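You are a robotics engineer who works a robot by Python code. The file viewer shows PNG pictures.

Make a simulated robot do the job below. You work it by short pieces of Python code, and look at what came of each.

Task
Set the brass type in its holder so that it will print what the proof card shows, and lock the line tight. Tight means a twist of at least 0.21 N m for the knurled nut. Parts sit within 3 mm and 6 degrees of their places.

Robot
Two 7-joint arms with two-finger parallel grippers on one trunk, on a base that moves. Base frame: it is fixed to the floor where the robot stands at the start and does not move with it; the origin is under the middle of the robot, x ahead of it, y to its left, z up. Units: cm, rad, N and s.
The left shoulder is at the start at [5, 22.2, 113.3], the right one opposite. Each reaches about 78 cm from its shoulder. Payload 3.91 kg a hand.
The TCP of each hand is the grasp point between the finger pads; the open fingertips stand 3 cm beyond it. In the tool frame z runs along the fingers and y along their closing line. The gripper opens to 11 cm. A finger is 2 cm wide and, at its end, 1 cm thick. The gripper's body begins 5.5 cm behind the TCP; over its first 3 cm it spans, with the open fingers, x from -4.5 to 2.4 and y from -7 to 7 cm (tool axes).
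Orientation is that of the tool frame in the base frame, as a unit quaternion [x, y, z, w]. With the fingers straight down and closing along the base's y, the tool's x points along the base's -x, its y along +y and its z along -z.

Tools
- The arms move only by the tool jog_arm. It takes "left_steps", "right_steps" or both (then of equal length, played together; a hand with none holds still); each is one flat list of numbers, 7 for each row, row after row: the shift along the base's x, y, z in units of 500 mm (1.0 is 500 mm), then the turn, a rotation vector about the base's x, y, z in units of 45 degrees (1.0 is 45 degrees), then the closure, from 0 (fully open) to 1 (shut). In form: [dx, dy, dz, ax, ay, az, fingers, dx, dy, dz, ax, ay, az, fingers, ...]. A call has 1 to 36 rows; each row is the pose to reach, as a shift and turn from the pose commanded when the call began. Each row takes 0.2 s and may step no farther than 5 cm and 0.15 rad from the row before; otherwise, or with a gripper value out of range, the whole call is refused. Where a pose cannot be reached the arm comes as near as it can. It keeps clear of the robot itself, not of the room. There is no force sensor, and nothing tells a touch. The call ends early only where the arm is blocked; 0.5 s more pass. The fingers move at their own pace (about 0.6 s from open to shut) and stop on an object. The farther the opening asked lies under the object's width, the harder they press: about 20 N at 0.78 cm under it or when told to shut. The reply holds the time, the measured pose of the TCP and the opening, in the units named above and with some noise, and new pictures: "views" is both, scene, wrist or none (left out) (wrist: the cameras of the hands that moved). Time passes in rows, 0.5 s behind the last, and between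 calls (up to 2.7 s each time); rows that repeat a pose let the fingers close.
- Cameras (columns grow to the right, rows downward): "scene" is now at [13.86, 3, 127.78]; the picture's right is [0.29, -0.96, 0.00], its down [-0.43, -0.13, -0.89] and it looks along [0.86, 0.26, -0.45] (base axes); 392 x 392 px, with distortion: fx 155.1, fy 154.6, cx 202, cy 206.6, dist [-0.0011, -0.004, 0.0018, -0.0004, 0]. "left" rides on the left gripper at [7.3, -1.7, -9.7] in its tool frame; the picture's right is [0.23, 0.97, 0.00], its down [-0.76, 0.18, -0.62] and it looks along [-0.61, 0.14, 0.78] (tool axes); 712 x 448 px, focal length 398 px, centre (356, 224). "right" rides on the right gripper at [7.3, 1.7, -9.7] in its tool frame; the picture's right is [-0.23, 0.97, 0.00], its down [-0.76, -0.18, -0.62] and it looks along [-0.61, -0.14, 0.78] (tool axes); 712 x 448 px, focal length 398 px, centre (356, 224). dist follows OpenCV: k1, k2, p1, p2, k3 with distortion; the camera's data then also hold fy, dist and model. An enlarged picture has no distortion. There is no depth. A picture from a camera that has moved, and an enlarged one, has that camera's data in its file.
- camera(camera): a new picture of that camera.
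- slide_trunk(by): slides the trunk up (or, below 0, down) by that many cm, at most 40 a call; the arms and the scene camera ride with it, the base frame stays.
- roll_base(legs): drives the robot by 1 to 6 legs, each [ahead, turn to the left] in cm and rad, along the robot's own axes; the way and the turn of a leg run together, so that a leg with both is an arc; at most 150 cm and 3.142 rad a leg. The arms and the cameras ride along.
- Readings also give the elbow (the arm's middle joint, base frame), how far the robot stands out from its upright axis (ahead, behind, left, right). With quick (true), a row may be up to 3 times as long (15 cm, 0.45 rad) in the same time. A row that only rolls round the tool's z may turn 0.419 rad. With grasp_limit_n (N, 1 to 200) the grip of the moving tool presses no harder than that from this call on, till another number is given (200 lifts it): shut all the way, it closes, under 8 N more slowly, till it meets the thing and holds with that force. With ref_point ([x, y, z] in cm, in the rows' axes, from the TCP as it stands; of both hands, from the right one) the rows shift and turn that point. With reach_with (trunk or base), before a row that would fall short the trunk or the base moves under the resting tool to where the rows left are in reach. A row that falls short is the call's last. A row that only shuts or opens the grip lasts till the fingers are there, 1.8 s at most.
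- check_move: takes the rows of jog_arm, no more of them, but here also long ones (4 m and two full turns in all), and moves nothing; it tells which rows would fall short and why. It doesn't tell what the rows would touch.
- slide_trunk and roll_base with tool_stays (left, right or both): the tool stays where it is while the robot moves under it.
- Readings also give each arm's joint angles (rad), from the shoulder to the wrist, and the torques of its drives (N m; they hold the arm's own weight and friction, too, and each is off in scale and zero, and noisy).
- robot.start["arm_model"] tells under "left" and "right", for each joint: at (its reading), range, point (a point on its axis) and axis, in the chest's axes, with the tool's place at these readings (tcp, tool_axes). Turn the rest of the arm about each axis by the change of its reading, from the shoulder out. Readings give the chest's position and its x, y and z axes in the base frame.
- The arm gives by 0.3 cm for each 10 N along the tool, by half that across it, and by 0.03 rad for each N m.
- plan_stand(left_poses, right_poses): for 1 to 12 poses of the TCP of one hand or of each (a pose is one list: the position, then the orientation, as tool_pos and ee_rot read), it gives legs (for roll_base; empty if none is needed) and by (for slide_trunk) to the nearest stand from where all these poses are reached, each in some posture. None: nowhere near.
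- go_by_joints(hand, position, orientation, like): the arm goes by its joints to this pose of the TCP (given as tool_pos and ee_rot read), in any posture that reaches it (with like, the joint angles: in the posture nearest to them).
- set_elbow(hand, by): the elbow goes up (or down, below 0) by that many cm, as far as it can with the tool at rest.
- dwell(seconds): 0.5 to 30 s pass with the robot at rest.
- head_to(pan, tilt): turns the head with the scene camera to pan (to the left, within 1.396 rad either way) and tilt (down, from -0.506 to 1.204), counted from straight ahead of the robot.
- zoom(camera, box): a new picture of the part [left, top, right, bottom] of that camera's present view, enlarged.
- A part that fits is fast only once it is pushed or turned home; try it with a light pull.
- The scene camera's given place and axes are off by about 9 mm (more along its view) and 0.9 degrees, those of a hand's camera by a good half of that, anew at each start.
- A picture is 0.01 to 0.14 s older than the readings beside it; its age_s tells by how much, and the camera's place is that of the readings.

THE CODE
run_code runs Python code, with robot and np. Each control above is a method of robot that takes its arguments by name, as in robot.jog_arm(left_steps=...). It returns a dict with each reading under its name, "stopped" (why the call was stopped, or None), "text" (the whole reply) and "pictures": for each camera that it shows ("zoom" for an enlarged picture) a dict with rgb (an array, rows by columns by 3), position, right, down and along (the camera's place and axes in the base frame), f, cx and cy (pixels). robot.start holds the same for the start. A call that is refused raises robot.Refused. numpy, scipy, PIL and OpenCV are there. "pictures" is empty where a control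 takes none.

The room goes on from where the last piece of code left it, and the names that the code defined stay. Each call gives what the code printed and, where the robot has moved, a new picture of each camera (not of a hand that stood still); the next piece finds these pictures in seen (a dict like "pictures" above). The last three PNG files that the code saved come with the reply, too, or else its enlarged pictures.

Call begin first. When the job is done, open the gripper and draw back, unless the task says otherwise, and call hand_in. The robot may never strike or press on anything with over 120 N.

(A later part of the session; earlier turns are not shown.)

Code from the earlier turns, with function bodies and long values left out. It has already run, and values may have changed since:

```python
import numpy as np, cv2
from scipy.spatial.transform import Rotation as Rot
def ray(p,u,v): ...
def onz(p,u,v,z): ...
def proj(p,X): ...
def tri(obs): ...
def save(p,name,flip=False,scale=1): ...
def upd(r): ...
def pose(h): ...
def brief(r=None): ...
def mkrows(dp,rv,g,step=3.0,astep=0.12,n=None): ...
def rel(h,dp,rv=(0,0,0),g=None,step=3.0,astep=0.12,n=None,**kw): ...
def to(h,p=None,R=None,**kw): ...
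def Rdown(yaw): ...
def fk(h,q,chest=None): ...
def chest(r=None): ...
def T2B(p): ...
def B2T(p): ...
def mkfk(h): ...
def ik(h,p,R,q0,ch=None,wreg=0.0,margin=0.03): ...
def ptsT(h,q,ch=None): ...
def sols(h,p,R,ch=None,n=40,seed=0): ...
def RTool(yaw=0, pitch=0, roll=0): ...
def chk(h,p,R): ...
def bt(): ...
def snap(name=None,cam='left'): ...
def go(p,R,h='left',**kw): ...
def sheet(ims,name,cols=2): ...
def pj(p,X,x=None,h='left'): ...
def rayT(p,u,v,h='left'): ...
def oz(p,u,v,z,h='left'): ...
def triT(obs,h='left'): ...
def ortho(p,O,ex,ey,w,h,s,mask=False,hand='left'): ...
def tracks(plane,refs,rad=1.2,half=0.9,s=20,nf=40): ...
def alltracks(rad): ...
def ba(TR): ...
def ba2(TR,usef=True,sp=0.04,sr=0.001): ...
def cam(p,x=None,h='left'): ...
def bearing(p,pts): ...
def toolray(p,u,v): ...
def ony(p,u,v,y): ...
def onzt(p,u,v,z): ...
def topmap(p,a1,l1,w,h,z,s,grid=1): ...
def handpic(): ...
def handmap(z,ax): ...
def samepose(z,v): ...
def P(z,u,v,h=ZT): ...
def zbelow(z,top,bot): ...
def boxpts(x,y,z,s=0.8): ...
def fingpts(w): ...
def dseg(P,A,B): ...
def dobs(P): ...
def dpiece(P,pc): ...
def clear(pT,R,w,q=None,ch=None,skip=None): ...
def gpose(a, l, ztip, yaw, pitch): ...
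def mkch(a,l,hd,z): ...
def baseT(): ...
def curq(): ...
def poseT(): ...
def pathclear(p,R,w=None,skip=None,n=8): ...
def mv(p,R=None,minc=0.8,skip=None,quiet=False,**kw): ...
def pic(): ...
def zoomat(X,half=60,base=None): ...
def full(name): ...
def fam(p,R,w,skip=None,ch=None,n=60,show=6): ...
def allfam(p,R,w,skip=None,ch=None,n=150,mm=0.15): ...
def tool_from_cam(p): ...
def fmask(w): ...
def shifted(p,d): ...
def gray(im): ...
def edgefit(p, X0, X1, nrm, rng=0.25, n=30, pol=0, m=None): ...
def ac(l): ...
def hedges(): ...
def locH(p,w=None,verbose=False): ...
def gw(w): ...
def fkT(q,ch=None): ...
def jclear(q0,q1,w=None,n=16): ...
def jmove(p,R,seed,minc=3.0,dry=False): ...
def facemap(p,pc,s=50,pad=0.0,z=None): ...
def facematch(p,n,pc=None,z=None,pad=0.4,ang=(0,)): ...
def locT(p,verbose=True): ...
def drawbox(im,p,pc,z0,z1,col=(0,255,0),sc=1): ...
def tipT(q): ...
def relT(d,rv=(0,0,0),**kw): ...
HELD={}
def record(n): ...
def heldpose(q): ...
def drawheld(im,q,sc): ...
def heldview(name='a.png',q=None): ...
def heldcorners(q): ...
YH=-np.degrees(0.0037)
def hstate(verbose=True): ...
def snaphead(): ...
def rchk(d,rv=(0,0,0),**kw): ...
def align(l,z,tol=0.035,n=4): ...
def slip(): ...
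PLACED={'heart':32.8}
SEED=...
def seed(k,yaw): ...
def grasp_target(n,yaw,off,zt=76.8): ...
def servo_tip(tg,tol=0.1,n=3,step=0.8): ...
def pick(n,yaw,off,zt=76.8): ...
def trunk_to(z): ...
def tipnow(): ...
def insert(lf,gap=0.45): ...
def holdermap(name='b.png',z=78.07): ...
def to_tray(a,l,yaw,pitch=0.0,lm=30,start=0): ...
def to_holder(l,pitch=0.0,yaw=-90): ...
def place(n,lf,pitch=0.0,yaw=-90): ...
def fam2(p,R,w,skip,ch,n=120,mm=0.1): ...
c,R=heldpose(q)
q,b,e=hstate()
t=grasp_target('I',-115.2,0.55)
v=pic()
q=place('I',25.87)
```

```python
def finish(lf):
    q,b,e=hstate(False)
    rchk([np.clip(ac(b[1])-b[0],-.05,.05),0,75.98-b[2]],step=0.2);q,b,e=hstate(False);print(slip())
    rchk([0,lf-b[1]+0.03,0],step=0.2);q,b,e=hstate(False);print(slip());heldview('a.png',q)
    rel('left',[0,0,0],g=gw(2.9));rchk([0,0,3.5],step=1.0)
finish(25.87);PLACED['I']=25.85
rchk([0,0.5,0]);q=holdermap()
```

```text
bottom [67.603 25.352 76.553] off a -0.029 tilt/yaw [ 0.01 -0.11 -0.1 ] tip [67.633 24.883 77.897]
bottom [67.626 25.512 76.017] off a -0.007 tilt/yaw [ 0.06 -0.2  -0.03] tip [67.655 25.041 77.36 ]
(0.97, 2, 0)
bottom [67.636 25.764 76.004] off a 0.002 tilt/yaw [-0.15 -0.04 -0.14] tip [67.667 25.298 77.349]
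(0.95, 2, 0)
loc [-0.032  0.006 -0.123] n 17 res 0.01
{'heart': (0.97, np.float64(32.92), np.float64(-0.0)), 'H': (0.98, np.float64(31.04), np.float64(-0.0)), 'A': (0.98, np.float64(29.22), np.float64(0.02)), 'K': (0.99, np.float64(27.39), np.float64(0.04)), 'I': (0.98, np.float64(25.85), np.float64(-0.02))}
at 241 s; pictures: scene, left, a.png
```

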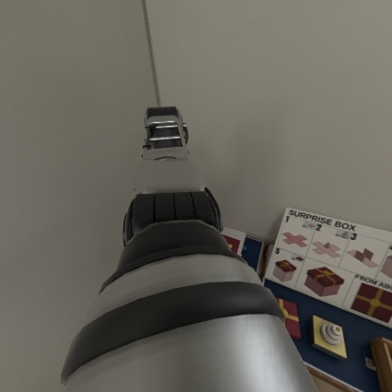

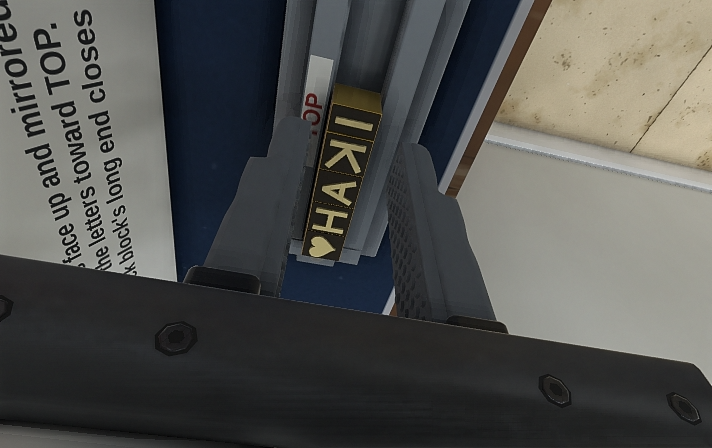

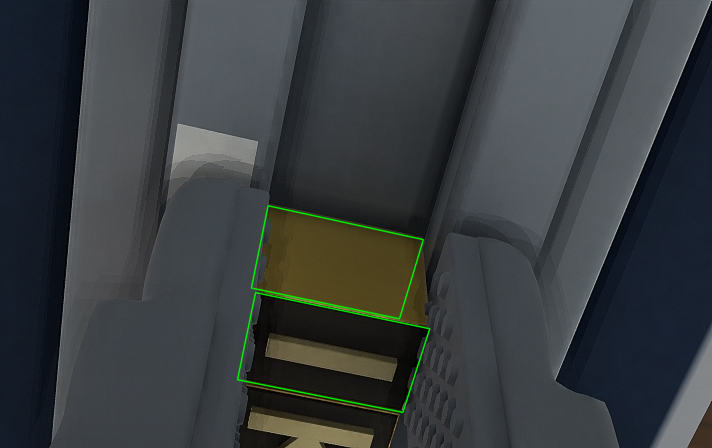

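```python
rel('left',[0,0,0],g=gw(2.7))
t=grasp_target('N',-154.9,0.25,76.82);PN=0.11
jmove(*gpose(74,28,92,-90,0),seed('mid',-90),minc=3.5)
jmove(*gpose(84,30,99.2,-120,0),[0.5,2.35,-1.4,1.95,-1.0,0.8,-1.75],minc=3.0)
jmove(*gpose(97.3,28,97,-154.9,PN),[0.5,1.95,-1.3,1.35,-1.2,0.95,-2.3],minc=2.0)
mv(*gpose(t[0]-0.25,t[1],87,-154.9,PN),step=2.5);mv(*gpose(t[0]-0.15,t[1],79.3,-154.9,PN),skip='N',step=2)
v=pic();q=locT(v);print(tipT(q),t)
```

```text
jat [73.92  27.918 95.5  ] q [-0.11  2.34 -1.42  2.31 -0.22  0.02 -1.91] want [-0.11  2.32 -1.41  2.31 -0.3   0.01 -1.83] t 244.3 None {'back': 20.76, 'left': 15.99, 'card': 7.13, 'strut': 11.05, 'card2': 18.77, 'pcs': 9.0, 'zmin': np.float64(84.0)}
jat [ 83.972  30.095 102.63 ] q [ 0.51  2.36 -1.39  1.99 -1.03  0.76 -1.73] want [ 0.5   2.36 -1.39  1.98 -1.02  0.75 -1.74] t 246.1 None {'back': 14.05, 'left': 12.43, 'card': 4.8, 'strut': 9.41, 'card2': 20.35, 'pcs': 9.0, 'zmin': np.float64(95.6)}
jat [ 97.062  27.869 100.28 ] q [ 0.49  1.99 -1.16  1.54 -1.21  0.94 -2.24] want [ 0.53  1.98 -1.17  1.54 -1.23  0.95 -2.23] t 247.5 None {'back': 2.92, 'left': 12.08, 'card': 5.63, 'strut': 8.42, 'card2': 19.84, 'pcs': 9.0, 'zmin': np.float64(100.2)}
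at [98.293 27.867 90.38 ] err [-0.07 -0.1   0.2 ] q [ 0.43  1.75 -1.24  1.35 -1.26  0.77 -2.25] elb [ 75.  33. 127.] chestz 124.24 {'back': 1.63, 'left': 14.5, 'card': 5.86, 'strut': 9.19, 'card2': 18.98, 'pcs': 9.0}
at [98.386 28.006 82.4  ] err [-0.08  0.04 -0.08] q [ 0.38  1.54 -1.28  1.15 -1.25  0.67 -2.31] elb [ 77.  32. 122.] chestz 124.24 {'back': 1.54, 'left': 16.35, 'card': 1.34, 'strut': 5.6, 'card2': 19.13, 'pcs': 1.54}
locT [ 0.083 -0.104 -0.152] [('E', 0.98, array([0., 0.])), ('M', 0.99, array([0., 0.])), ('N', 0.97, array([-0.,  0.])), ('T', 0.96, array([0., 0.]))]
[98.935 28.138 79.157] [98.934 28.114 76.82 ]
at 251 s; pictures: scene, left
```

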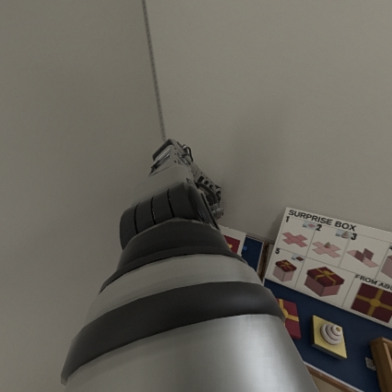

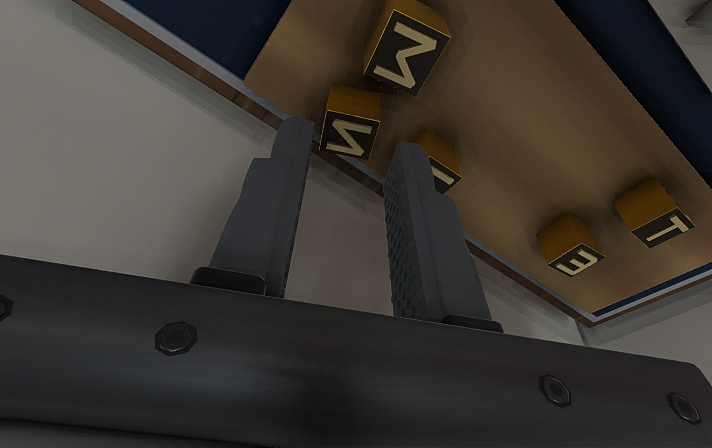

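```python
pick('N',-154.9,0.25,76.82);heldview('a.png')
rchk([-0.05,0,3.0],step=1.0);print(slip())
mv(*gpose(t[0]-0.25,t[1],87,-154.9,PN),step=2);mv(*gpose(97.3,28,99,-154.9,PN),step=2.5);print(slip());heldview('b.png')
```

```text
tip [98.935 28.138 79.157] d [-0.001 -0.024 -0.837]
 tip [98.93 28.15 78.3 ] d [ 0.004 -0.036  0.02 ]
 tip [98.93 28.15 78.3 ] d [ 0.004 -0.036 -1.48 ]
 tip [98.995 28.094 76.805] d [-0.062  0.02   0.015]
{'back': 1.27, 'left': 17.08, 'card': 1.39, 'strut': 5.34, 'card2': 19.24, 'pcs': 0.48}
width 1.9
locT [ 0.049 -0.011 -0.142] [('E', 0.97, array([0., 0.])), ('M', 0.98, array([0., 0.])), ('T', 0.81, array([ 0.02, -0.  ]))]
N match 0.94 [-0.027  0.01   0.   ] 0.0 face in tool [-0.337  0.076  2.337] head in tool [ 0.005 -1.    -0.   ]
(0.99, 0, 0)
at [98.299 28.063 90.15 ] err [-0.07  0.1  -0.03] q [ 0.4   1.74 -1.22  1.34 -1.25  0.78 -2.26] elb [ 75.  33. 127.] chestz 124.24 {'back': 1.57, 'left': 14.64, 'card': 5.73, 'strut': 9.08, 'card2': 19.12, 'pcs': 9.0}
at [ 96.912  27.82  102.09 ] err [-0.07 -0.03 -0.09] q [ 0.51  2.02 -1.13  1.55 -1.2   0.98 -2.24] elb [ 71.  35. 135.] chestz 124.24 {'back': 2.99, 'left': 12.63, 'card': 10.48, 'strut': 13.56, 'card2': 20.14, 'pcs': 9.0}
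(0.99, 0, 0)
at 257 s; pictures: scene, left, a.png, b.png
```

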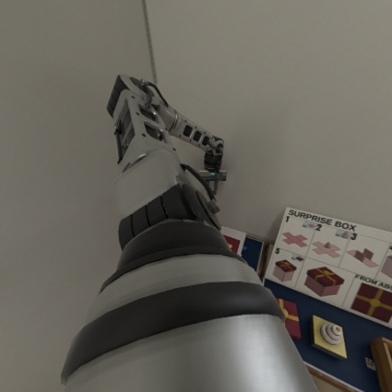

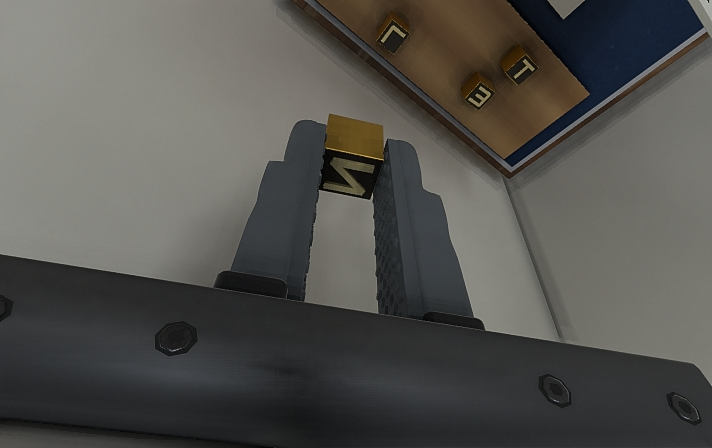

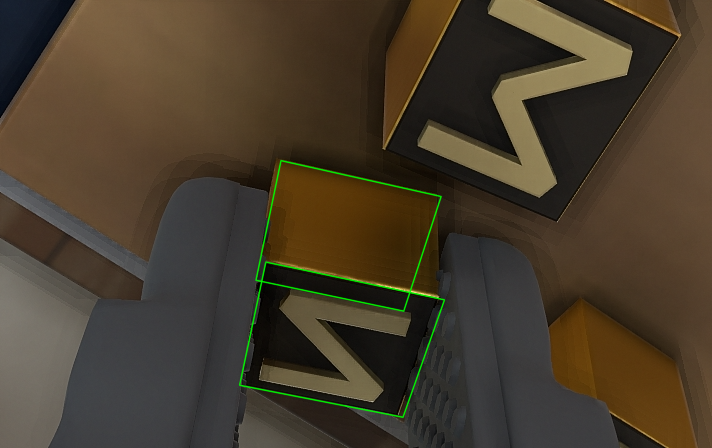

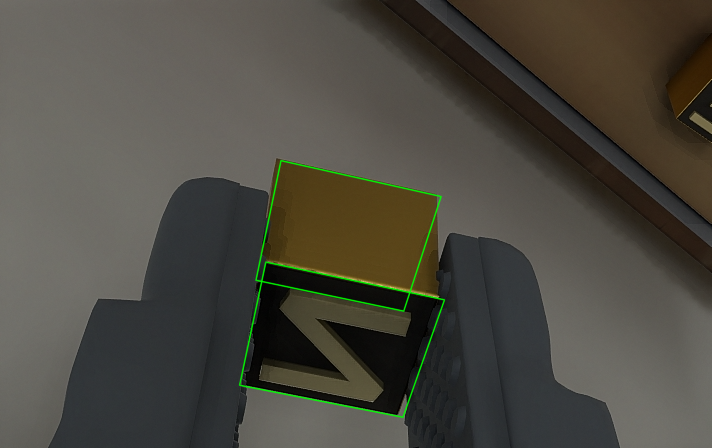

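```python
HELD['c']=HELD['c']+[0,-0.035,0]
def place2(n,lf,pitch,yaw=-90,sd='hold'):
    jmove(*gpose(74,27,92.5,yaw,0),seed('mid',yaw),minc=3.5)
    jmove(*gpose(67.65,lf-0.7,81.5,yaw+YH,pitch),SEED[sd],minc=3.5);print(slip())
    q,b,e=hstate();c,R=heldpose(q);print('head dir',R.apply([1,0,0]))
    rchk(np.array([ac(lf-.45),lf-.45,78.4])-b,step=1.0)
    insert(lf);PLACED[n]=lf
    rchk([0,0.5,0]);return holdermap()
SEED['hold2']=[0.1,1.7,-1.5,2.3,0.3,-0.6,-2.5]
jmove(*gpose(84,30,99.5,-120,0),[0.5,2.35,-1.4,1.95,-1.0,0.8,-1.75],minc=2.5)
jmove(*gpose(80,29,98,-100,0),seed('up',-100),minc=3.5)
q=place2('N',24.37,PN,sd='hold2')
```

```text
jat [ 84.073  29.908 103.25 ] q [ 0.52  2.38 -1.38  1.99 -1.02  0.78 -1.75] want [ 0.51  2.37 -1.39  1.99 -1.02  0.76 -1.74] t 258.6 None {'back': 2.94, 'left': 12.21, 'card': 6.44, 'strut': 9.05, 'card2': 20.17, 'pcs': 9.0, 'zmin': np.float64(102.2)}
jat [ 80.087  29.104 101.41 ] q [ 0.21  2.45 -1.4   2.15 -0.77  0.45 -1.56] want [ 0.18  2.45 -1.39  2.15 -0.74  0.44 -1.58] t 259.9 None {'back': 14.04, 'left': 12.23, 'card': 6.51, 'strut': 9.77, 'card2': 21.55, 'pcs': 9.0, 'zmin': np.float64(101.2)}
jat [73.923 26.915 95.88 ] q [-0.15  2.36 -1.36  2.34 -0.45  0.   -1.64] want [-0.15  2.35 -1.36  2.33 -0.29  0.01 -1.81] t 261.3 None {'back': 18.25, 'left': 17.59, 'card': 6.73, 'strut': 9.85, 'card2': 20.31, 'pcs': 9.0, 'zmin': np.float64(95.7)}
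jat [67.594 23.367 84.89 ] q [-0.    1.8  -1.4   2.34  0.43 -0.65 -2.57] want [ 0.08  1.79 -1.47  2.34  0.45 -0.66 -2.6 ] t 263.8 None {'back': 21.21, 'left': 15.1, 'card': 6.41, 'strut': 10.83, 'card2': 16.15, 'pcs': 9.0, 'zmin': np.float64(84.7)}
(0.94, -1, -1)
loc [ 0.01  -0.082 -0.192] n 17 res 0.01
bottom [67.646 23.85  80.391] off a 0.02 tilt/yaw [-0.34  0.13  0.06] tip [67.69  23.621 81.716]
head dir [ 1.    -0.003 -0.002]
bottom [67.656 23.826 78.414] off a 0.029 tilt/yaw [-0.26  0.09  0.01] tip [67.698 23.595 79.739]
bottom [67.594 24.07  77.097] off a -0.033 tilt/yaw [-0.29  0.04  0.04] tip [67.635 23.84  78.422]
bottom [67.545 23.826 77.06 ] off a -0.081 tilt/yaw [ 0.43 -0.19  0.09] tip [67.581 23.579 78.382]
bottom [67.67  23.922 77.169] off a 0.043 tilt/yaw [-0.45 -0.02  0.05] tip [67.71  23.695 78.495]
bottom [67.664 23.889 77.14 ] off a 0.037 tilt/yaw [0.01 0.38 0.08] tip [67.713 23.651 78.464]
bottom [67.642 23.928 76.558] off a 0.015 tilt/yaw [0.06 0.28 0.03] tip [67.689 23.69  77.881]
(0.95, -1, -1)
Traceback (most recent call last):
  File "code69", line 13, in <module>
    q=place2('N',24.37,PN,sd='hold2')
  File "code69", line 8, in place2
    insert(lf);PLACED[n]=lf
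    ~~~~~~^^^^
  File "code51", line 6, in insert
    if b[2]>76.72 or abs(s[1])+abs(s[2])>1: heldview('a.png',q);raise RuntimeError('did not enter')
                                                                ^^^^^^^^^^^^^^^^^^^^^^^^^^^^^^^^^^^
RuntimeError: did not enter
at 268 s; pictures: scene, left, a.png
```

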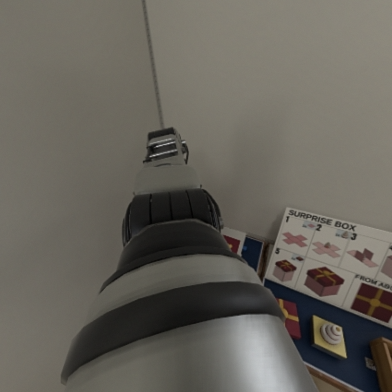

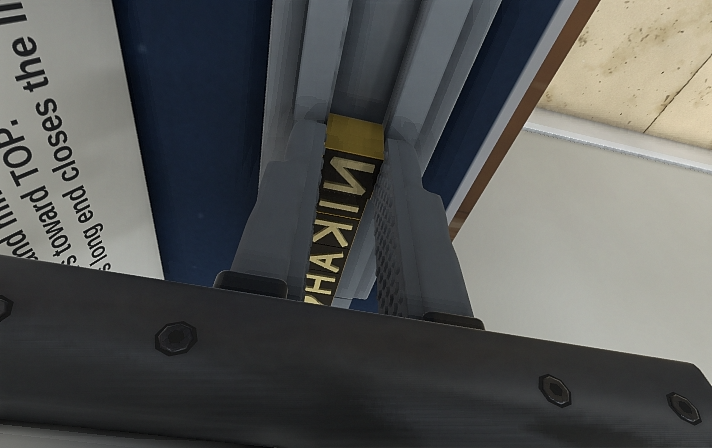

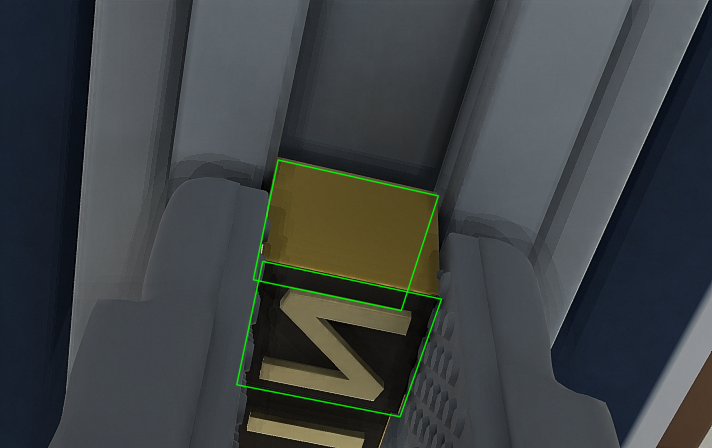

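```python
finish(24.37);PLACED['N']=24.35
rchk([0,1.0,0]);q=holdermap()
```

```text
bottom [67.642 23.928 76.557] off a 0.015 tilt/yaw [0.06 0.28 0.03] tip [67.689 23.69  77.881]
bottom [67.639 24.044 76.035] off a 0.012 tilt/yaw [0.17 0.24 0.11] tip [67.685 23.803 77.358]
(0.95, -1, -1)
bottom [67.645 24.232 76.048] off a 0.017 tilt/yaw [ 0.16 -0.15  0.03] tip [67.681 23.991 77.372]
(0.95, -1, -1)
loc [ 0.104 -0.165 -0.145] n 19 res 0.009
{'heart': (0.98, np.float64(32.94), np.float64(-0.02)), 'H': (0.99, np.float64(31.06), np.float64(-0.0)), 'A': (0.98, np.float64(29.24), np.float64(-0.0)), 'K': (0.98, np.float64(27.39), np.float64(0.04)), 'I': (0.98, np.float64(25.87), np.float64(-0.02)), 'N': (0.98, np.float64(24.31), np.float64(-0.06))}
at 272 s; pictures: scene, left, a.png
```

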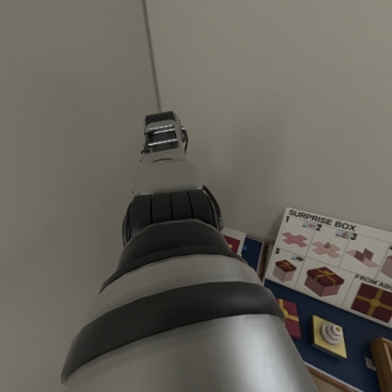

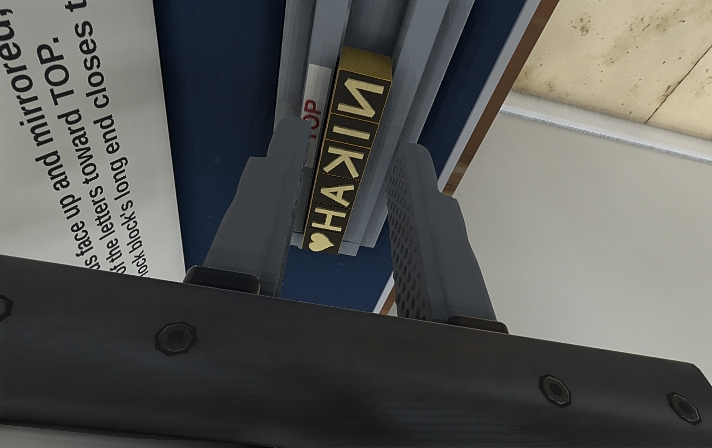

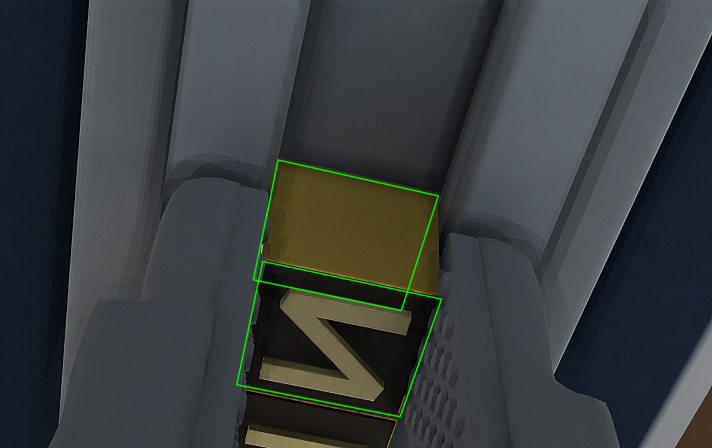

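```python
t=grasp_target('E',6.4,0.0,76.9)
for pt in(-0.33,-0.37):
  for z in(76.9,80,83,86,90):
    print('E',pt,z,clear(*gpose(t[0],t[1],z,6.4,pt),2.7,skip='E'))
fam2(*gpose(*t,6.4,-0.35),2.7,'E',None,n=60,mm=0.3)
print('holder');allfam(*gpose(67.62,20.8,77.3,180,-0.35),2.0,n=80,mm=0.2)
print('holder hover');allfam(*gpose(67.62,20.8,82,180,-0.35),2.0,n=80,mm=0.2)
```

```text
E -0.33 76.9 {'back': 1.11, 'left': 8.65, 'card': 2.0, 'strut': 3.7, 'card2': 34.66, 'pcs': 1.06}
E -0.33 80 {'back': 1.11, 'left': 8.65, 'card': 2.13, 'strut': 4.2, 'card2': 34.38, 'pcs': 2.46}
E -0.33 83 {'back': 1.11, 'left': 8.65, 'card': 2.5, 'strut': 5.02, 'card2': 34.19, 'pcs': 5.16}
E -0.33 86 {'back': 1.11, 'left': 8.65, 'card': 3.45, 'strut': 5.91, 'card2': 34.06, 'pcs': 8.07}
E -0.33 90 {'back': 1.11, 'left': 8.65, 'card': 5.6, 'strut': 8.21, 'card2': 34.02, 'pcs': 9.0}
E -0.37 76.9 {'back': 1.7, 'left': 8.69, 'card': 1.5, 'strut': 3.31, 'card2': 34.56, 'pcs': 1.0}
E -0.37 80 {'back': 1.7, 'left': 8.69, 'card': 1.91, 'strut': 3.77, 'card2': 34.29, 'pcs': 2.44}
E -0.37 83 {'back': 1.7, 'left': 8.69, 'card': 1.98, 'strut': 4.61, 'card2': 34.11, 'pcs': 5.12}
E -0.37 86 {'back': 1.7, 'left': 8.69, 'card': 3.06, 'strut': 5.58, 'card2': 34.0, 'pcs': 8.04}
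E -0.37 90 {'back': 1.7, 'left': 8.69, 'card': 5.2, 'strut': 7.82, 'card2': 33.97, 'pcs': 9.0}
   0.75 [ 0.35  1.55 -1.81  1.02  0.35  0.24 -0.9 ] [ 76.  33. 122.] {'back': 1.4, 'left': 8.67, 'card': 1.48, 'strut': 3.5, 'card2': 31.74, 'pcs': 1.03}
   0.32 [ 0.75  1.54 -2.24  1.02  0.42  0.24 -0.95] [ 76.  32. 122.] {'back': 1.4, 'left': 8.67, 'card': 1.45, 'strut': 3.5, 'card2': 31.45, 'pcs': 1.03}
holder
   0.52 [-0.14  1.65 -1.12  1.99  1.54 -0.5   1.1 ] [ 76.  32. 125.] 15.76 5.79 15.35
   0.52 [ 0.44  1.64 -1.67  1.99  1.52 -0.55  1.1 ] [ 76.  33. 124.] 14.86 5.79 15.35
   0.42 [ 0.95  1.65 -2.15  1.99 -1.65  0.59 -2.05] [ 75.  34. 124.] 14.03 5.79 15.35
   0.33 [-0.83  0.49  0.51  1.99  0.93 -1.64  0.68] [ 53.  38. 105.] 10.42 5.79 15.35
   0.29 [ 0.97 -0.11  2.17  1.99  2.07  1.44  1.93] [ 66.  -5. 107.] 29.1 5.79 11.65
   0.2 [ 2.77  1.48  2.24  1.99  1.55 -0.48  1.1 ] [ 77.  32. 125.] 16.28 5.79 15.35
holder hover
   0.39 [-0.24  1.83 -1.04  2.13  1.66 -0.44  1.06] [ 77.  31. 130.] 17.3 8.13 16.43
   0.39 [ 0.92  1.82 -2.    2.13  1.51 -0.73  1.06] [ 72.  36. 127.] 11.51 8.13 16.43
   0.39 [ 0.38  1.79 -1.54  2.13  1.57 -0.6   1.07] [ 74.  34. 128.] 13.97 8.13 16.43
   0.35 [ 1.19 -0.01  2.21  2.13  1.9   1.35  1.79] [ 70.  -6. 112.] 29.1 8.13 11.98
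   0.26 [ 2.63  1.25  2.31  2.13  1.74 -0.34  1.02] [ 78.  28. 131.] 19.67 8.13 16.43
   0.24 [-0.92  0.55  0.61  2.13  1.04 -1.7   0.76] [ 54.  39. 108.] 8.69 8.13 16.43
at 272 s; pictures: none, as the robot has not moved
```

```python
PE=-0.355
rel('left',[0,0,0],g=gw(2.7))
jmove(*gpose(74,27,92,-90,0),seed('mid',-90),minc=3.5)
jmove(*gpose(82,33,99.2,-30,0),seed('up',-30),minc=3.0)
jmove(*gpose(96,40.5,97,6.4,PE),[0.1,2.05,-1.55,1.55,-0.1,0.35,-0.45],minc=2.0)
mv(*gpose(t[0]-0.15,t[1],88,6.4,PE),step=2.5);mv(*gpose(t[0]-0.15,t[1],79.3,6.4,PE),skip='E',step=2)
v=pic();q=locT(v);print(tipT(q),t)
```

```text
jat [73.987 27.095 95.71 ] q [-0.14  2.34 -1.37  2.33 -0.1   0.   -2.  ] want [-0.16  2.33 -1.36  2.32 -0.29 -0.01 -1.81] t 275.3 None {'back': 20.8, 'left': 15.6, 'card': 6.27, 'strut': 11.34, 'card2': 16.97, 'pcs': 9.0, 'zmin': np.float64(83.9)}
jat [ 81.904  33.06  102.61 ] q [ 0.3   2.44 -1.48  2.   -0.7   0.58 -0.5 ] want [ 0.3   2.43 -1.47  2.   -0.7   0.58 -0.5 ] t 277.6 None {'back': 11.81, 'left': 15.87, 'card': 5.37, 'strut': 7.91, 'card2': 20.35, 'pcs': 9.0, 'zmin': np.float64(95.6)}
jat [ 94.795  40.484 100.24 ] q [ 0.19  2.19 -1.53  1.56 -0.11  0.33 -0.48] want [ 0.18  2.18 -1.53  1.56 -0.09  0.32 -0.49] t 279.2 None {'back': 3.23, 'left': 9.51, 'card': 5.0, 'strut': 7.01, 'card2': 27.8, 'pcs': 9.0, 'zmin': np.float64(100.0)}
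at [96.498 41.05  91.03 ] err [ 0.   -0.17  0.03] q [ 0.23  1.9  -1.59  1.35 -0.1   0.25 -0.49] elb [ 74.  34. 132.] chestz 124.27 {'back': 1.61, 'left': 8.87, 'card': 3.9, 'strut': 6.47, 'card2': 33.75, 'pcs': 9.0}
at [96.732 41.241 82.38 ] err [0.24 0.03 0.08] q [ 0.49  1.63 -1.91  1.11  0.18  0.22 -0.77] elb [ 75.  34. 124.] chestz 124.27 {'back': 1.36, 'left': 8.64, 'card': 2.28, 'strut': 3.94, 'card2': 33.42, 'pcs': 2.06}
locT [ 0.143  0.108 -0.117] [('E', 0.99, array([0., 0.])), ('L', 1.0, array([ 0., -0.])), ('M', 0.99, array([-0.  ,  0.02]))]
[97.837 41.469 79.194] [97.75 41.34 76.9 ]
at 283 s; pictures: scene, left
```

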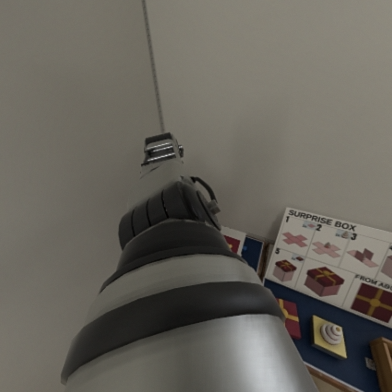

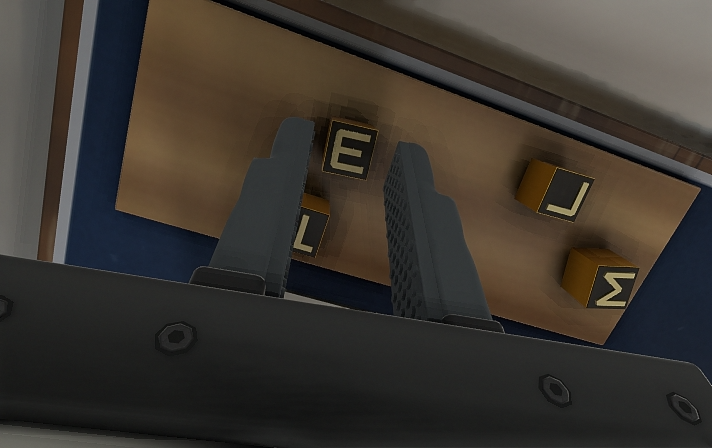

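```python
tg=t.copy();tg[2]=76.88
servo_tip(tg+[0,0,1.5],n=2,tol=0.12)
q=servo_tip(tg,n=2,tol=0.12);print(clear(*tool_from_cam(q),2.7,curq(),skip='E'))
assert np.abs(tipT(q)-tg).max()<0.2
r=rel('left',[0,0,0],g=1.0);print('width',r['left_gripper_width']);record('E')
up=HELD['R'].apply([0,0,1]);up[1]=0;up/=np.linalg.norm(up);lat=np.array([0,np.sign(HELD['R'].apply([0,1,0])[1]),0])
HELD['R']=Rot.from_matrix(np.array([np.cross(lat,up),lat,up]).T);print(HELD['R'].apply([1,0,0]))
heldview('a.png')
rchk([-0.1,0,3.5],step=1.0);print(slip())
mv(*gpose(t[0]-0.2,t[1],88,6.4,PE),step=2);mv(*gpose(96,40.5,99,6.4,PE),step=2.5);print(slip());heldview('b.png')
```

```text
tip [97.837 41.469 79.194] d [-0.087 -0.129 -0.814]
 tip [97.725 41.404 78.392] d [ 0.025 -0.064 -0.012]
 tip [97.725 41.404 78.392] d [ 0.025 -0.064 -1.512]
 tip [97.697 41.301 76.848] d [0.053 0.039 0.032]
{'back': 1.45, 'left': 8.69, 'card': 1.38, 'strut': 3.45, 'card2': 31.8, 'pcs': 0.96}
width 1.73
locT [ 0.182  0.116 -0.14 ] [('L', 0.99, array([-0.  ,  0.02])), ('M', 0.99, array([0., 0.]))]
E match 0.92 [ 0.011 -0.119 -0.   ] -1.0 face in tool [0.367 0.044 2.391] head in tool [-0.939 -0.019 -0.343]
[-0.939  0.    -0.343]
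(0.99, 0, 0)
at [96.312 41.127 90.98 ] err [-0.13 -0.09 -0.02] q [ 0.27  1.91 -1.62  1.36 -0.11  0.24 -0.51] elb [ 74.  34. 132.] chestz 124.27 {'back': 1.86, 'left': 8.77, 'card': 3.69, 'strut': 6.32, 'card2': 33.88, 'pcs': 9.0}
at [ 94.913  40.355 102.09 ] err [ 0.02 -0.02  0.09] q [ 0.19  2.24 -1.52  1.58 -0.13  0.36 -0.45] elb [ 70.  32. 141.] chestz 124.27 {'back': 3.18, 'left': 9.53, 'card': 9.99, 'strut': 12.31, 'card2': 33.43, 'pcs': 9.0}
(0.99, 0, 0)
at 289 s; pictures: scene, left, a.png, b.png
```

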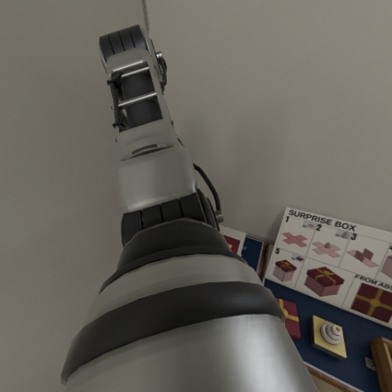

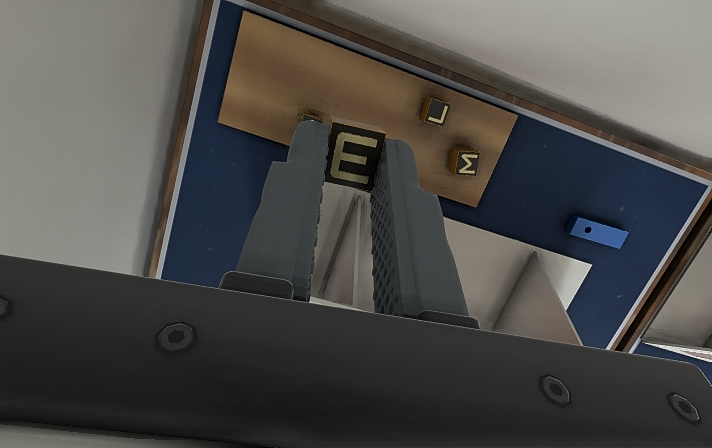

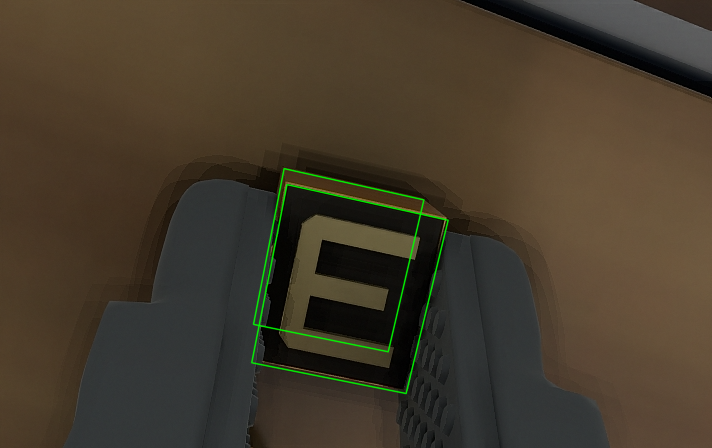

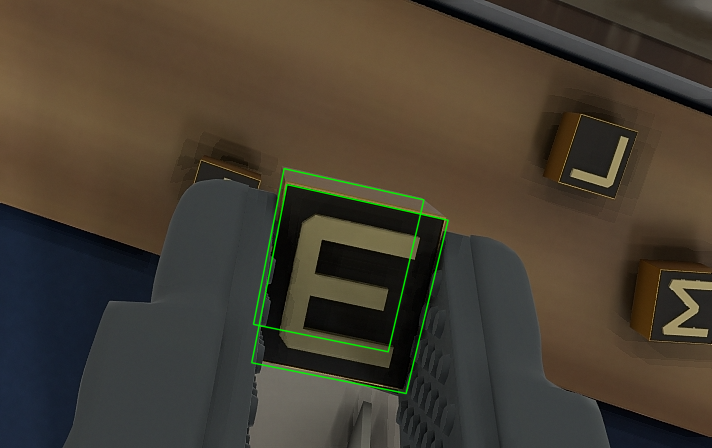

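```python
HELD['c']=HELD['c']+[0.015,-0.01,0]
jmove(*gpose(82,33,99.2,40,0),seed('up',40),minc=3.0)
jmove(*gpose(74,27,92.5,110,0),[-0.1,2.35,-1.4,2.3,0.3,0.0,1.0],minc=3.5)
jmove(*gpose(67.62,20.8,82.5,180+YH,PE),[0.38,1.79,-1.54,2.13,1.57,-0.6,1.07],minc=3.5)
print(slip())
q,b,e=hstate();c,R=heldpose(q);print('head dir',R.apply([1,0,0]))
rchk(np.array([ac(20.85),20.85,78.4])-b,step=1.0)
q,b,e=hstate();heldview('a.png',q)
```

```text
jat [ 81.927  33.032 102.95 ] q [ 0.3   2.45 -1.47  2.   -0.7   0.59  0.72] want [ 0.3   2.43 -1.47  2.   -0.7   0.58  0.72] t 291.1 None {'back': 3.3, 'left': 9.47, 'card': 5.61, 'strut': 7.48, 'card2': 27.82, 'pcs': 9.0, 'zmin': np.float64(101.8)}
jat [74.016 27.086 95.99 ] q [-0.15  2.36 -1.37  2.33  0.23  0.01  1.16] want [-0.15  2.35 -1.36  2.33  0.35  0.01  1.05] t 293.3 None {'back': 14.44, 'left': 13.41, 'card': 5.74, 'strut': 9.28, 'card2': 24.03, 'pcs': 9.0, 'zmin': np.float64(95.7)}
Traceback (most recent call last):
  File "code74", line 5, in <module>
    jmove(*gpose(67.62,20.8,82.5,180+YH,PE),[0.38,1.79,-1.54,2.13,1.57,-0.6,1.07],minc=3.5)
    ~~~~~^^^^^^^^^^^^^^^^^^^^^^^^^^^^^^^^^^^^^^^^^^^^^^^^^^^^^^^^^^^^^^^^^^^^^^^^^^^^^^^^^^
  File "code38", line 16, in jmove
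    r=upd(robot.go_by_joints(hand='left',position=[float(x) for x in T2B(p)],orientation=[float(x) for x in R.as_quat()],like=[float(x) for x in q]))
          ~~~~~~~~~~~~~~~~~~^^^^^^^^^^^^^^^^^^^^^^^^^^^^^^^^^^^^^^^^^^^^^^^^^^^^^^^^^^^^^^^^^^^^^^^^^^^^^^^^^^^^^^^^^^^^^^^^^^^^^^^^^^^^^^^^^^^^^^^^
Refused: it found no way there; nothing moved
at 293 s; pictures: scene, left
```

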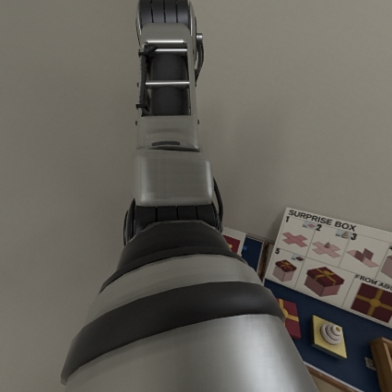

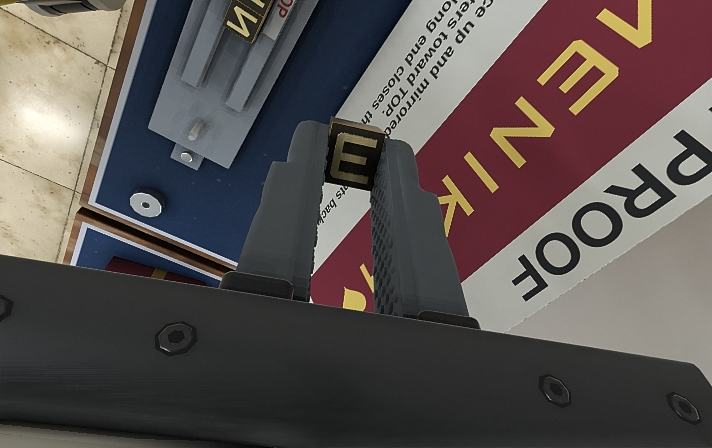

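```python
for p,R in [gpose(67.62,20.8,82.5,180+YH,PE),gpose(70,23,87,150,-0.25),gpose(67.62,20.8,78,180+YH,PE)]:
    print(chk('left',T2B(p),R));print(pathclear(p,R))
jmove(*gpose(67.62,20.8,82.5,180+YH,PE),[0.38,1.79,-1.54,2.13,1.57,-0.6,1.07],dry=True)
```

```text
every row is in reach
({'back': 15.21, 'left': 20.75, 'card': 8.33, 'strut': 10.21, 'card2': 16.53, 'pcs': 9.0}, array([-1.093,  2.262, -0.581,  2.137,  1.001,  0.173,  1.987]))
every row is in reach
({'back': 17.24, 'left': 20.24, 'card': 8.94, 'strut': 11.27, 'card2': 19.51, 'pcs': 9.0}, array([-0.798,  2.327, -0.78 ,  2.285,  0.791, -0.022,  1.66 ]))
every row is in reach
({'back': 15.03, 'left': 20.75, 'card': 6.08, 'strut': 9.78, 'card2': 15.46, 'pcs': 9.0}, array([-1.152,  2.036, -0.43 ,  2.022, -0.117,  0.076,  3.002]))
dry [ 0.38  1.8  -1.54  2.14  1.59 -0.61  1.05] 0.007 {'back': 22.26, 'left': 13.86, 'card': 5.3, 'strut': 9.35, 'card2': 16.53, 'pcs': 9.0, 'zmin': np.float64(85.5)}
at 293 s; pictures: scene
```

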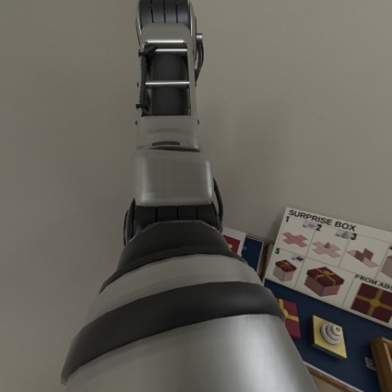

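```python
jmove(*gpose(70.5,23.5,87,150,-0.2),[0.15,2.05,-1.45,2.25,1.0,-0.35,1.1],minc=3.5)
try: jmove(*gpose(67.62,20.8,82.5,180+YH,PE),[0.38,1.79,-1.54,2.13,1.57,-0.6,1.07],minc=3.5)
except robot.Refused as ex:
    print(ex);mv(*gpose(67.62,20.8,82.5,180+YH,PE))
print(slip())
q,b,e=hstate();c,R=heldpose(q);print('head dir',R.apply([1,0,0]))
rchk(np.array([ac(20.85),20.85,78.4])-b,step=1.0)
q,b,e=hstate();heldview('a.png',q)
```

```text
jat [71.03 23.27 90.45] q [-0.08  2.06 -1.18  2.3   1.35 -0.44  0.85] want [-0.08  2.05 -1.18  2.29  1.34 -0.45  0.86] t 296.1 None {'back': 21.77, 'left': 17.97, 'card': 6.55, 'strut': 11.37, 'card2': 20.04, 'pcs': 9.0, 'zmin': np.float64(90.1)}
jat [68.863 20.87  85.69 ] q [ 0.38  1.81 -1.54  2.14  1.58 -0.61  1.06] want [ 0.38  1.81 -1.54  2.15  1.58 -0.61  1.06] t 297.6 None {'back': 21.69, 'left': 13.89, 'card': 8.33, 'strut': 10.21, 'card2': 16.53, 'pcs': 9.0, 'zmin': np.float64(85.5)}
(0.93, 0, 1)
loc [ 0.015  0.019 -0.027] n 32 res 0.013
bottom [67.657 20.84  81.317] off a 0.042 tilt/yaw [ 0.2   0.05 -0.12] tip [67.739 20.8   82.646]
head dir [ 1.    -0.006 -0.001]
loc [-0.045  0.026 -0.036] n 32 res 0.015
bottom [67.572 20.861 78.44 ] off a -0.044 tilt/yaw [ 0.18 -0.01 -0.16] tip [67.652 20.822 79.769]
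at 299 s; pictures: scene, left, a.png
```

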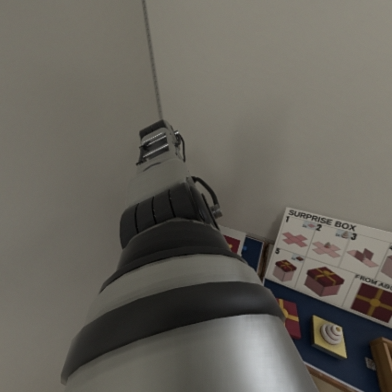

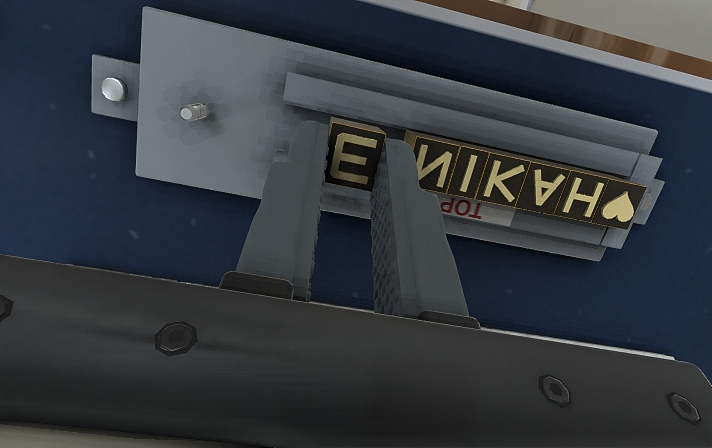

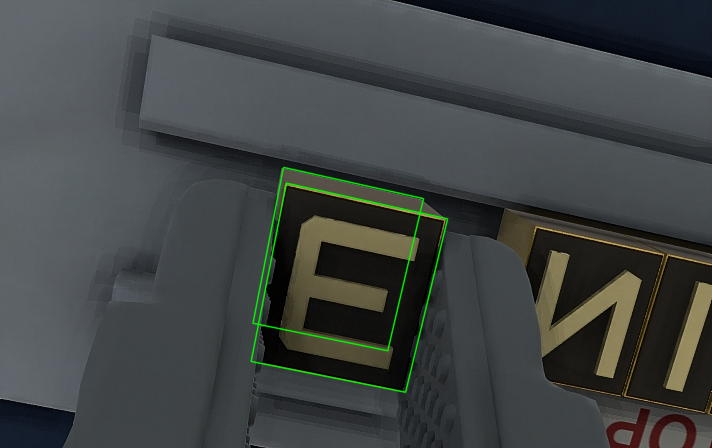

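```python
q,ok=align(20.8,77.12);assert ok
rchk([0,0,-0.55],step=0.2);q,b,e=hstate(False);print(slip());heldview('a.png',q)
```

```text
bottom [67.572 20.861 78.44 ] off a -0.044 tilt/yaw [ 0.18 -0.01 -0.16] tip [67.653 20.822 79.769]
bottom [67.626 20.788 77.109] off a 0.011 tilt/yaw [ 0.17  0.   -0.21] tip [67.707 20.749 78.438]
bottom [67.614 20.763 76.586] off a -0.001 tilt/yaw [ 0.12 -0.01 -0.28] tip [67.695 20.725 77.915]
(0.92, 0, 0)
at 301 s; pictures: scene, left, a.png
```

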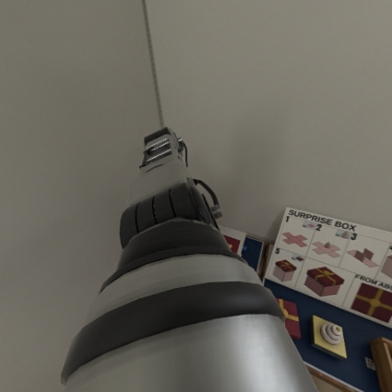

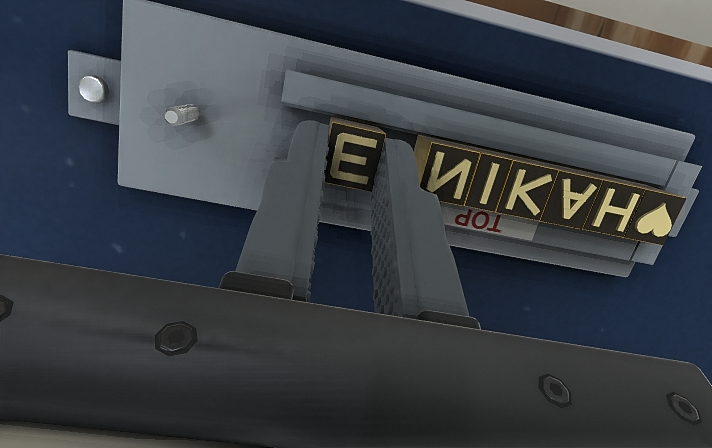

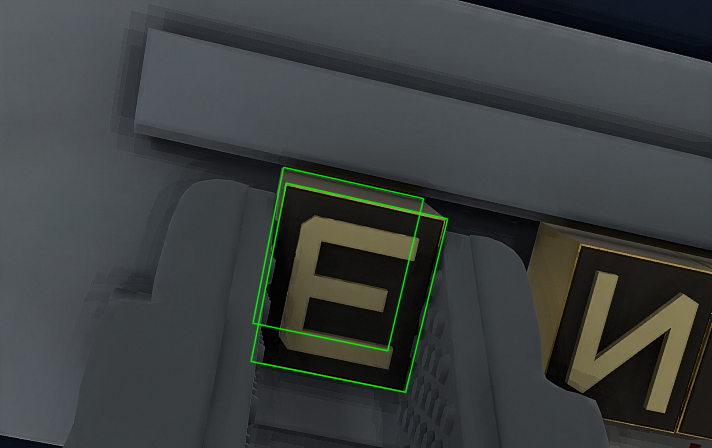

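```python
rchk([0,0,75.98-b[2]],step=0.2);q,b,e=hstate(False);print(slip())
rel('left',[0,0,0],g=gw(2.35));rchk([0,0,4],step=1.0)
PLACED['E']=20.8
rel('left',[0,0,0],g=gw(9))
rchk([0,2,0]);q=holdermap();EV=pic();EVq=q;save(EV,'a.png',flip=True)
EVz=samepose(zoomat([67.6,14.74,77],45,q),q);save(EVz,'b.png')
rel('left',[0,0,0],g=gw(2.9))
t=grasp_target('M',14.2,-0.0,76.88)
for pt in(-0.15,-0.2,-0.25):
  for z in(76.9,80,83,86):
    print('M',pt,z,clear(*gpose(t[0],t[1],z,14.2,pt),2.9,skip='M'))
```

```text
bottom [67.616 20.756 76.008] off a 0.001 tilt/yaw [ 0.15  0.13 -0.23] tip [67.7   20.717 77.337]
(0.93, 0, 0)
loc [ 0.049  0.008 -0.039] n 31 res 0.014
{'heart': (0.99, np.float64(32.88), np.float64(0.02)), 'H': (0.85, np.float64(31.02), np.float64(0.02)), 'A': (0.55, np.float64(29.18), np.float64(0.0)), 'K': (0.99, np.float64(27.37), np.float64(0.06)), 'I': (0.99, np.float64(25.83), np.float64(0.0)), 'N': (0.99, np.float64(24.27), np.float64(-0.02)), 'E': (0.99, np.float64(20.74), np.float64(0.08))}
M -0.15 76.9 {'back': 0.86, 'left': 21.98, 'card': 2.94, 'strut': 4.41, 'card2': 21.41, 'pcs': 2.07}
M -0.15 80 {'back': 0.86, 'left': 21.98, 'card': 1.95, 'strut': 4.92, 'card2': 20.95, 'pcs': 3.17}
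M -0.15 83 {'back': 0.86, 'left': 21.98, 'card': 2.39, 'strut': 5.45, 'card2': 20.62, 'pcs': 5.78}
M -0.15 86 {'back': 0.86, 'left': 21.98, 'card': 3.06, 'strut': 6.32, 'card2': 20.4, 'pcs': 8.65}
M -0.2 76.9 {'back': 1.54, 'left': 22.09, 'card': 2.08, 'strut': 4.18, 'card2': 21.13, 'pcs': 2.08}
M -0.2 80 {'back': 1.54, 'left': 22.09, 'card': 1.29, 'strut': 4.66, 'card2': 20.7, 'pcs': 3.21}
M -0.2 83 {'back': 1.54, 'left': 22.09, 'card': 1.88, 'strut': 5.16, 'card2': 20.39, 'pcs': 5.83}
M -0.2 86 {'back': 1.54, 'left': 22.09, 'card': 2.57, 'strut': 5.99, 'card2': 20.2, 'pcs': 8.7}
M -0.25 76.9 {'back': 2.23, 'left': 22.2, 'card': 1.23, 'strut': 3.98, 'card2': 20.87, 'pcs': 2.09}
M -0.25 80 {'back': 2.23, 'left': 22.2, 'card': 0.73, 'strut': 4.42, 'card2': 20.46, 'pcs': 3.26}
M -0.25 83 {'back': 2.23, 'left': 22.2, 'card': 1.31, 'strut': 4.89, 'card2': 20.17, 'pcs': 5.88}
M -0.25 86 {'back': 2.23, 'left': 22.2, 'card': 2.09, 'strut': 5.68, 'card2': 20.01, 'pcs': 8.75}
at 306 s; pictures: scene, left, a.png, b.png
```

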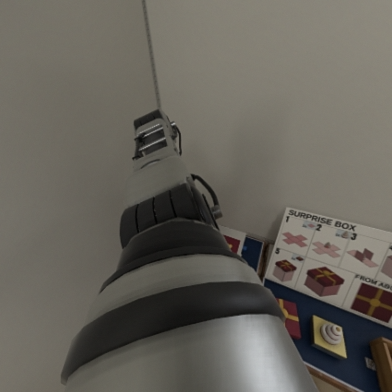

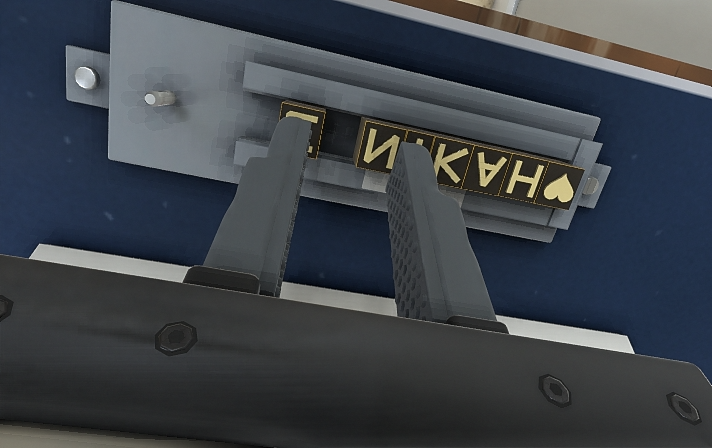

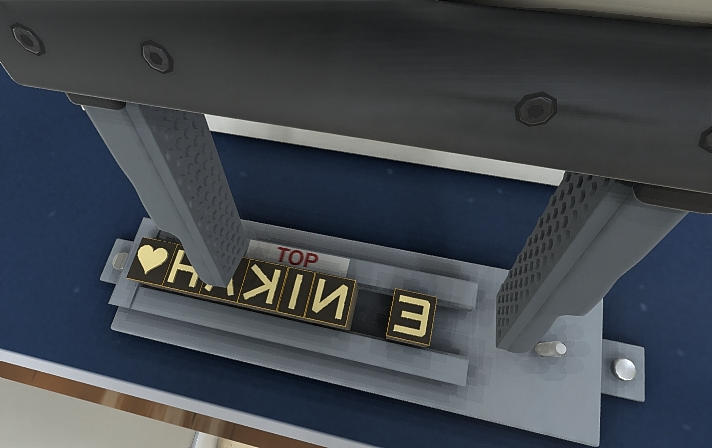

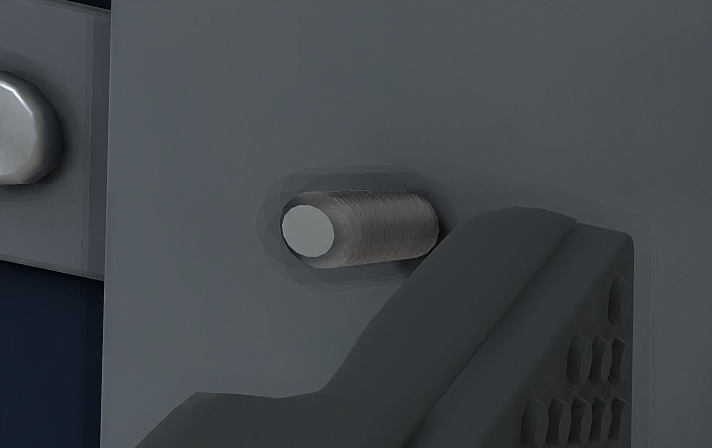

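```python
PM=-0.2;t=grasp_target('M',14.2,0.2,76.85)
jmove(*gpose(70.5,23.5,87,150,-0.2),[-0.08,2.05,-1.18,2.29,1.34,-0.45,0.86],minc=3.5)
jmove(*gpose(74,27,92.5,110,0),[-0.1,2.35,-1.4,2.3,0.3,0.0,1.0],minc=3.5)
jmove(*gpose(83,31,99.2,40,0),seed('up',40),minc=3.0)
jmove(*gpose(95,28,97,14.2,PM),[0.2,2.1,-1.3,1.7,-0.7,0.5,0.3],minc=2.0)
mv(*gpose(t[0]-0.1,t[1],88,14.2,PM),step=2.5);mv(*gpose(t[0]-0.1,t[1],79.3,14.2,PM),skip='M',step=2)
v=pic();q=locT(v);print(tipT(q),t)
```

```text
jat [71.011 23.067 90.67 ] q [-0.06  2.07 -1.19  2.31  1.36 -0.45  0.84] want [-0.08  2.05 -1.18  2.29  1.34 -0.45  0.86] t 308.0 None {'back': 21.81, 'left': 14.02, 'card': 7.87, 'strut': 10.77, 'card2': 18.01, 'pcs': 9.0, 'zmin': np.float64(84.4)}
jat [73.897 27.038 95.93 ] q [-0.15  2.36 -1.37  2.34  0.6   0.01  0.79] want [-0.15  2.35 -1.37  2.33  0.35  0.01  1.05] t 310.0 None {'back': 22.05, 'left': 18.04, 'card': 6.47, 'strut': 11.58, 'card2': 20.23, 'pcs': 9.0, 'zmin': np.float64(90.6)}
jat [ 83.057  31.119 102.64 ] q [ 0.23  2.43 -1.39  2.   -0.69  0.57  0.78] want [ 0.24  2.42 -1.39  2.   -0.7   0.57  0.79] t 312.2 None {'back': 13.47, 'left': 15.44, 'card': 5.0, 'strut': 9.15, 'card2': 22.62, 'pcs': 9.0, 'zmin': np.float64(96.0)}
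jat [ 94.412  27.939 100.34 ] q [-0.01  2.23 -1.09  1.74 -0.81  0.47  0.57] want [-0.02  2.23 -1.09  1.74 -0.8   0.45  0.56] t 313.4 None {'back': 2.13, 'left': 15.55, 'card': 5.52, 'strut': 8.22, 'card2': 20.59, 'pcs': 9.0, 'zmin': np.float64(100.1)}
at [95.029 27.63  91.26 ] err [-0.04 -0.08  0.12] q [-0.28  2.   -0.95  1.61 -0.92  0.31  0.68] elb [ 77.  29. 134.] chestz 124.29 {'back': 1.5, 'left': 19.77, 'card': 4.05, 'strut': 7.26, 'card2': 20.16, 'pcs': 9.0}
at [95.235 27.621 82.48 ] err [ 0.17 -0.09  0.04] q [-0.79  1.78 -0.48  1.42 -1.2   0.26  0.91] elb [ 78.  29. 127.] chestz 124.31 {'back': 1.32, 'left': 19.5, 'card': 1.61, 'strut': 4.79, 'card2': 20.68, 'pcs': 2.58}
locT [ 0.123  0.086 -0.038] [('M', 0.97, array([0., 0.]))]
[95.846 27.899 79.357] [95.784 27.869 76.85 ]
at 317 s; pictures: scene, left
```

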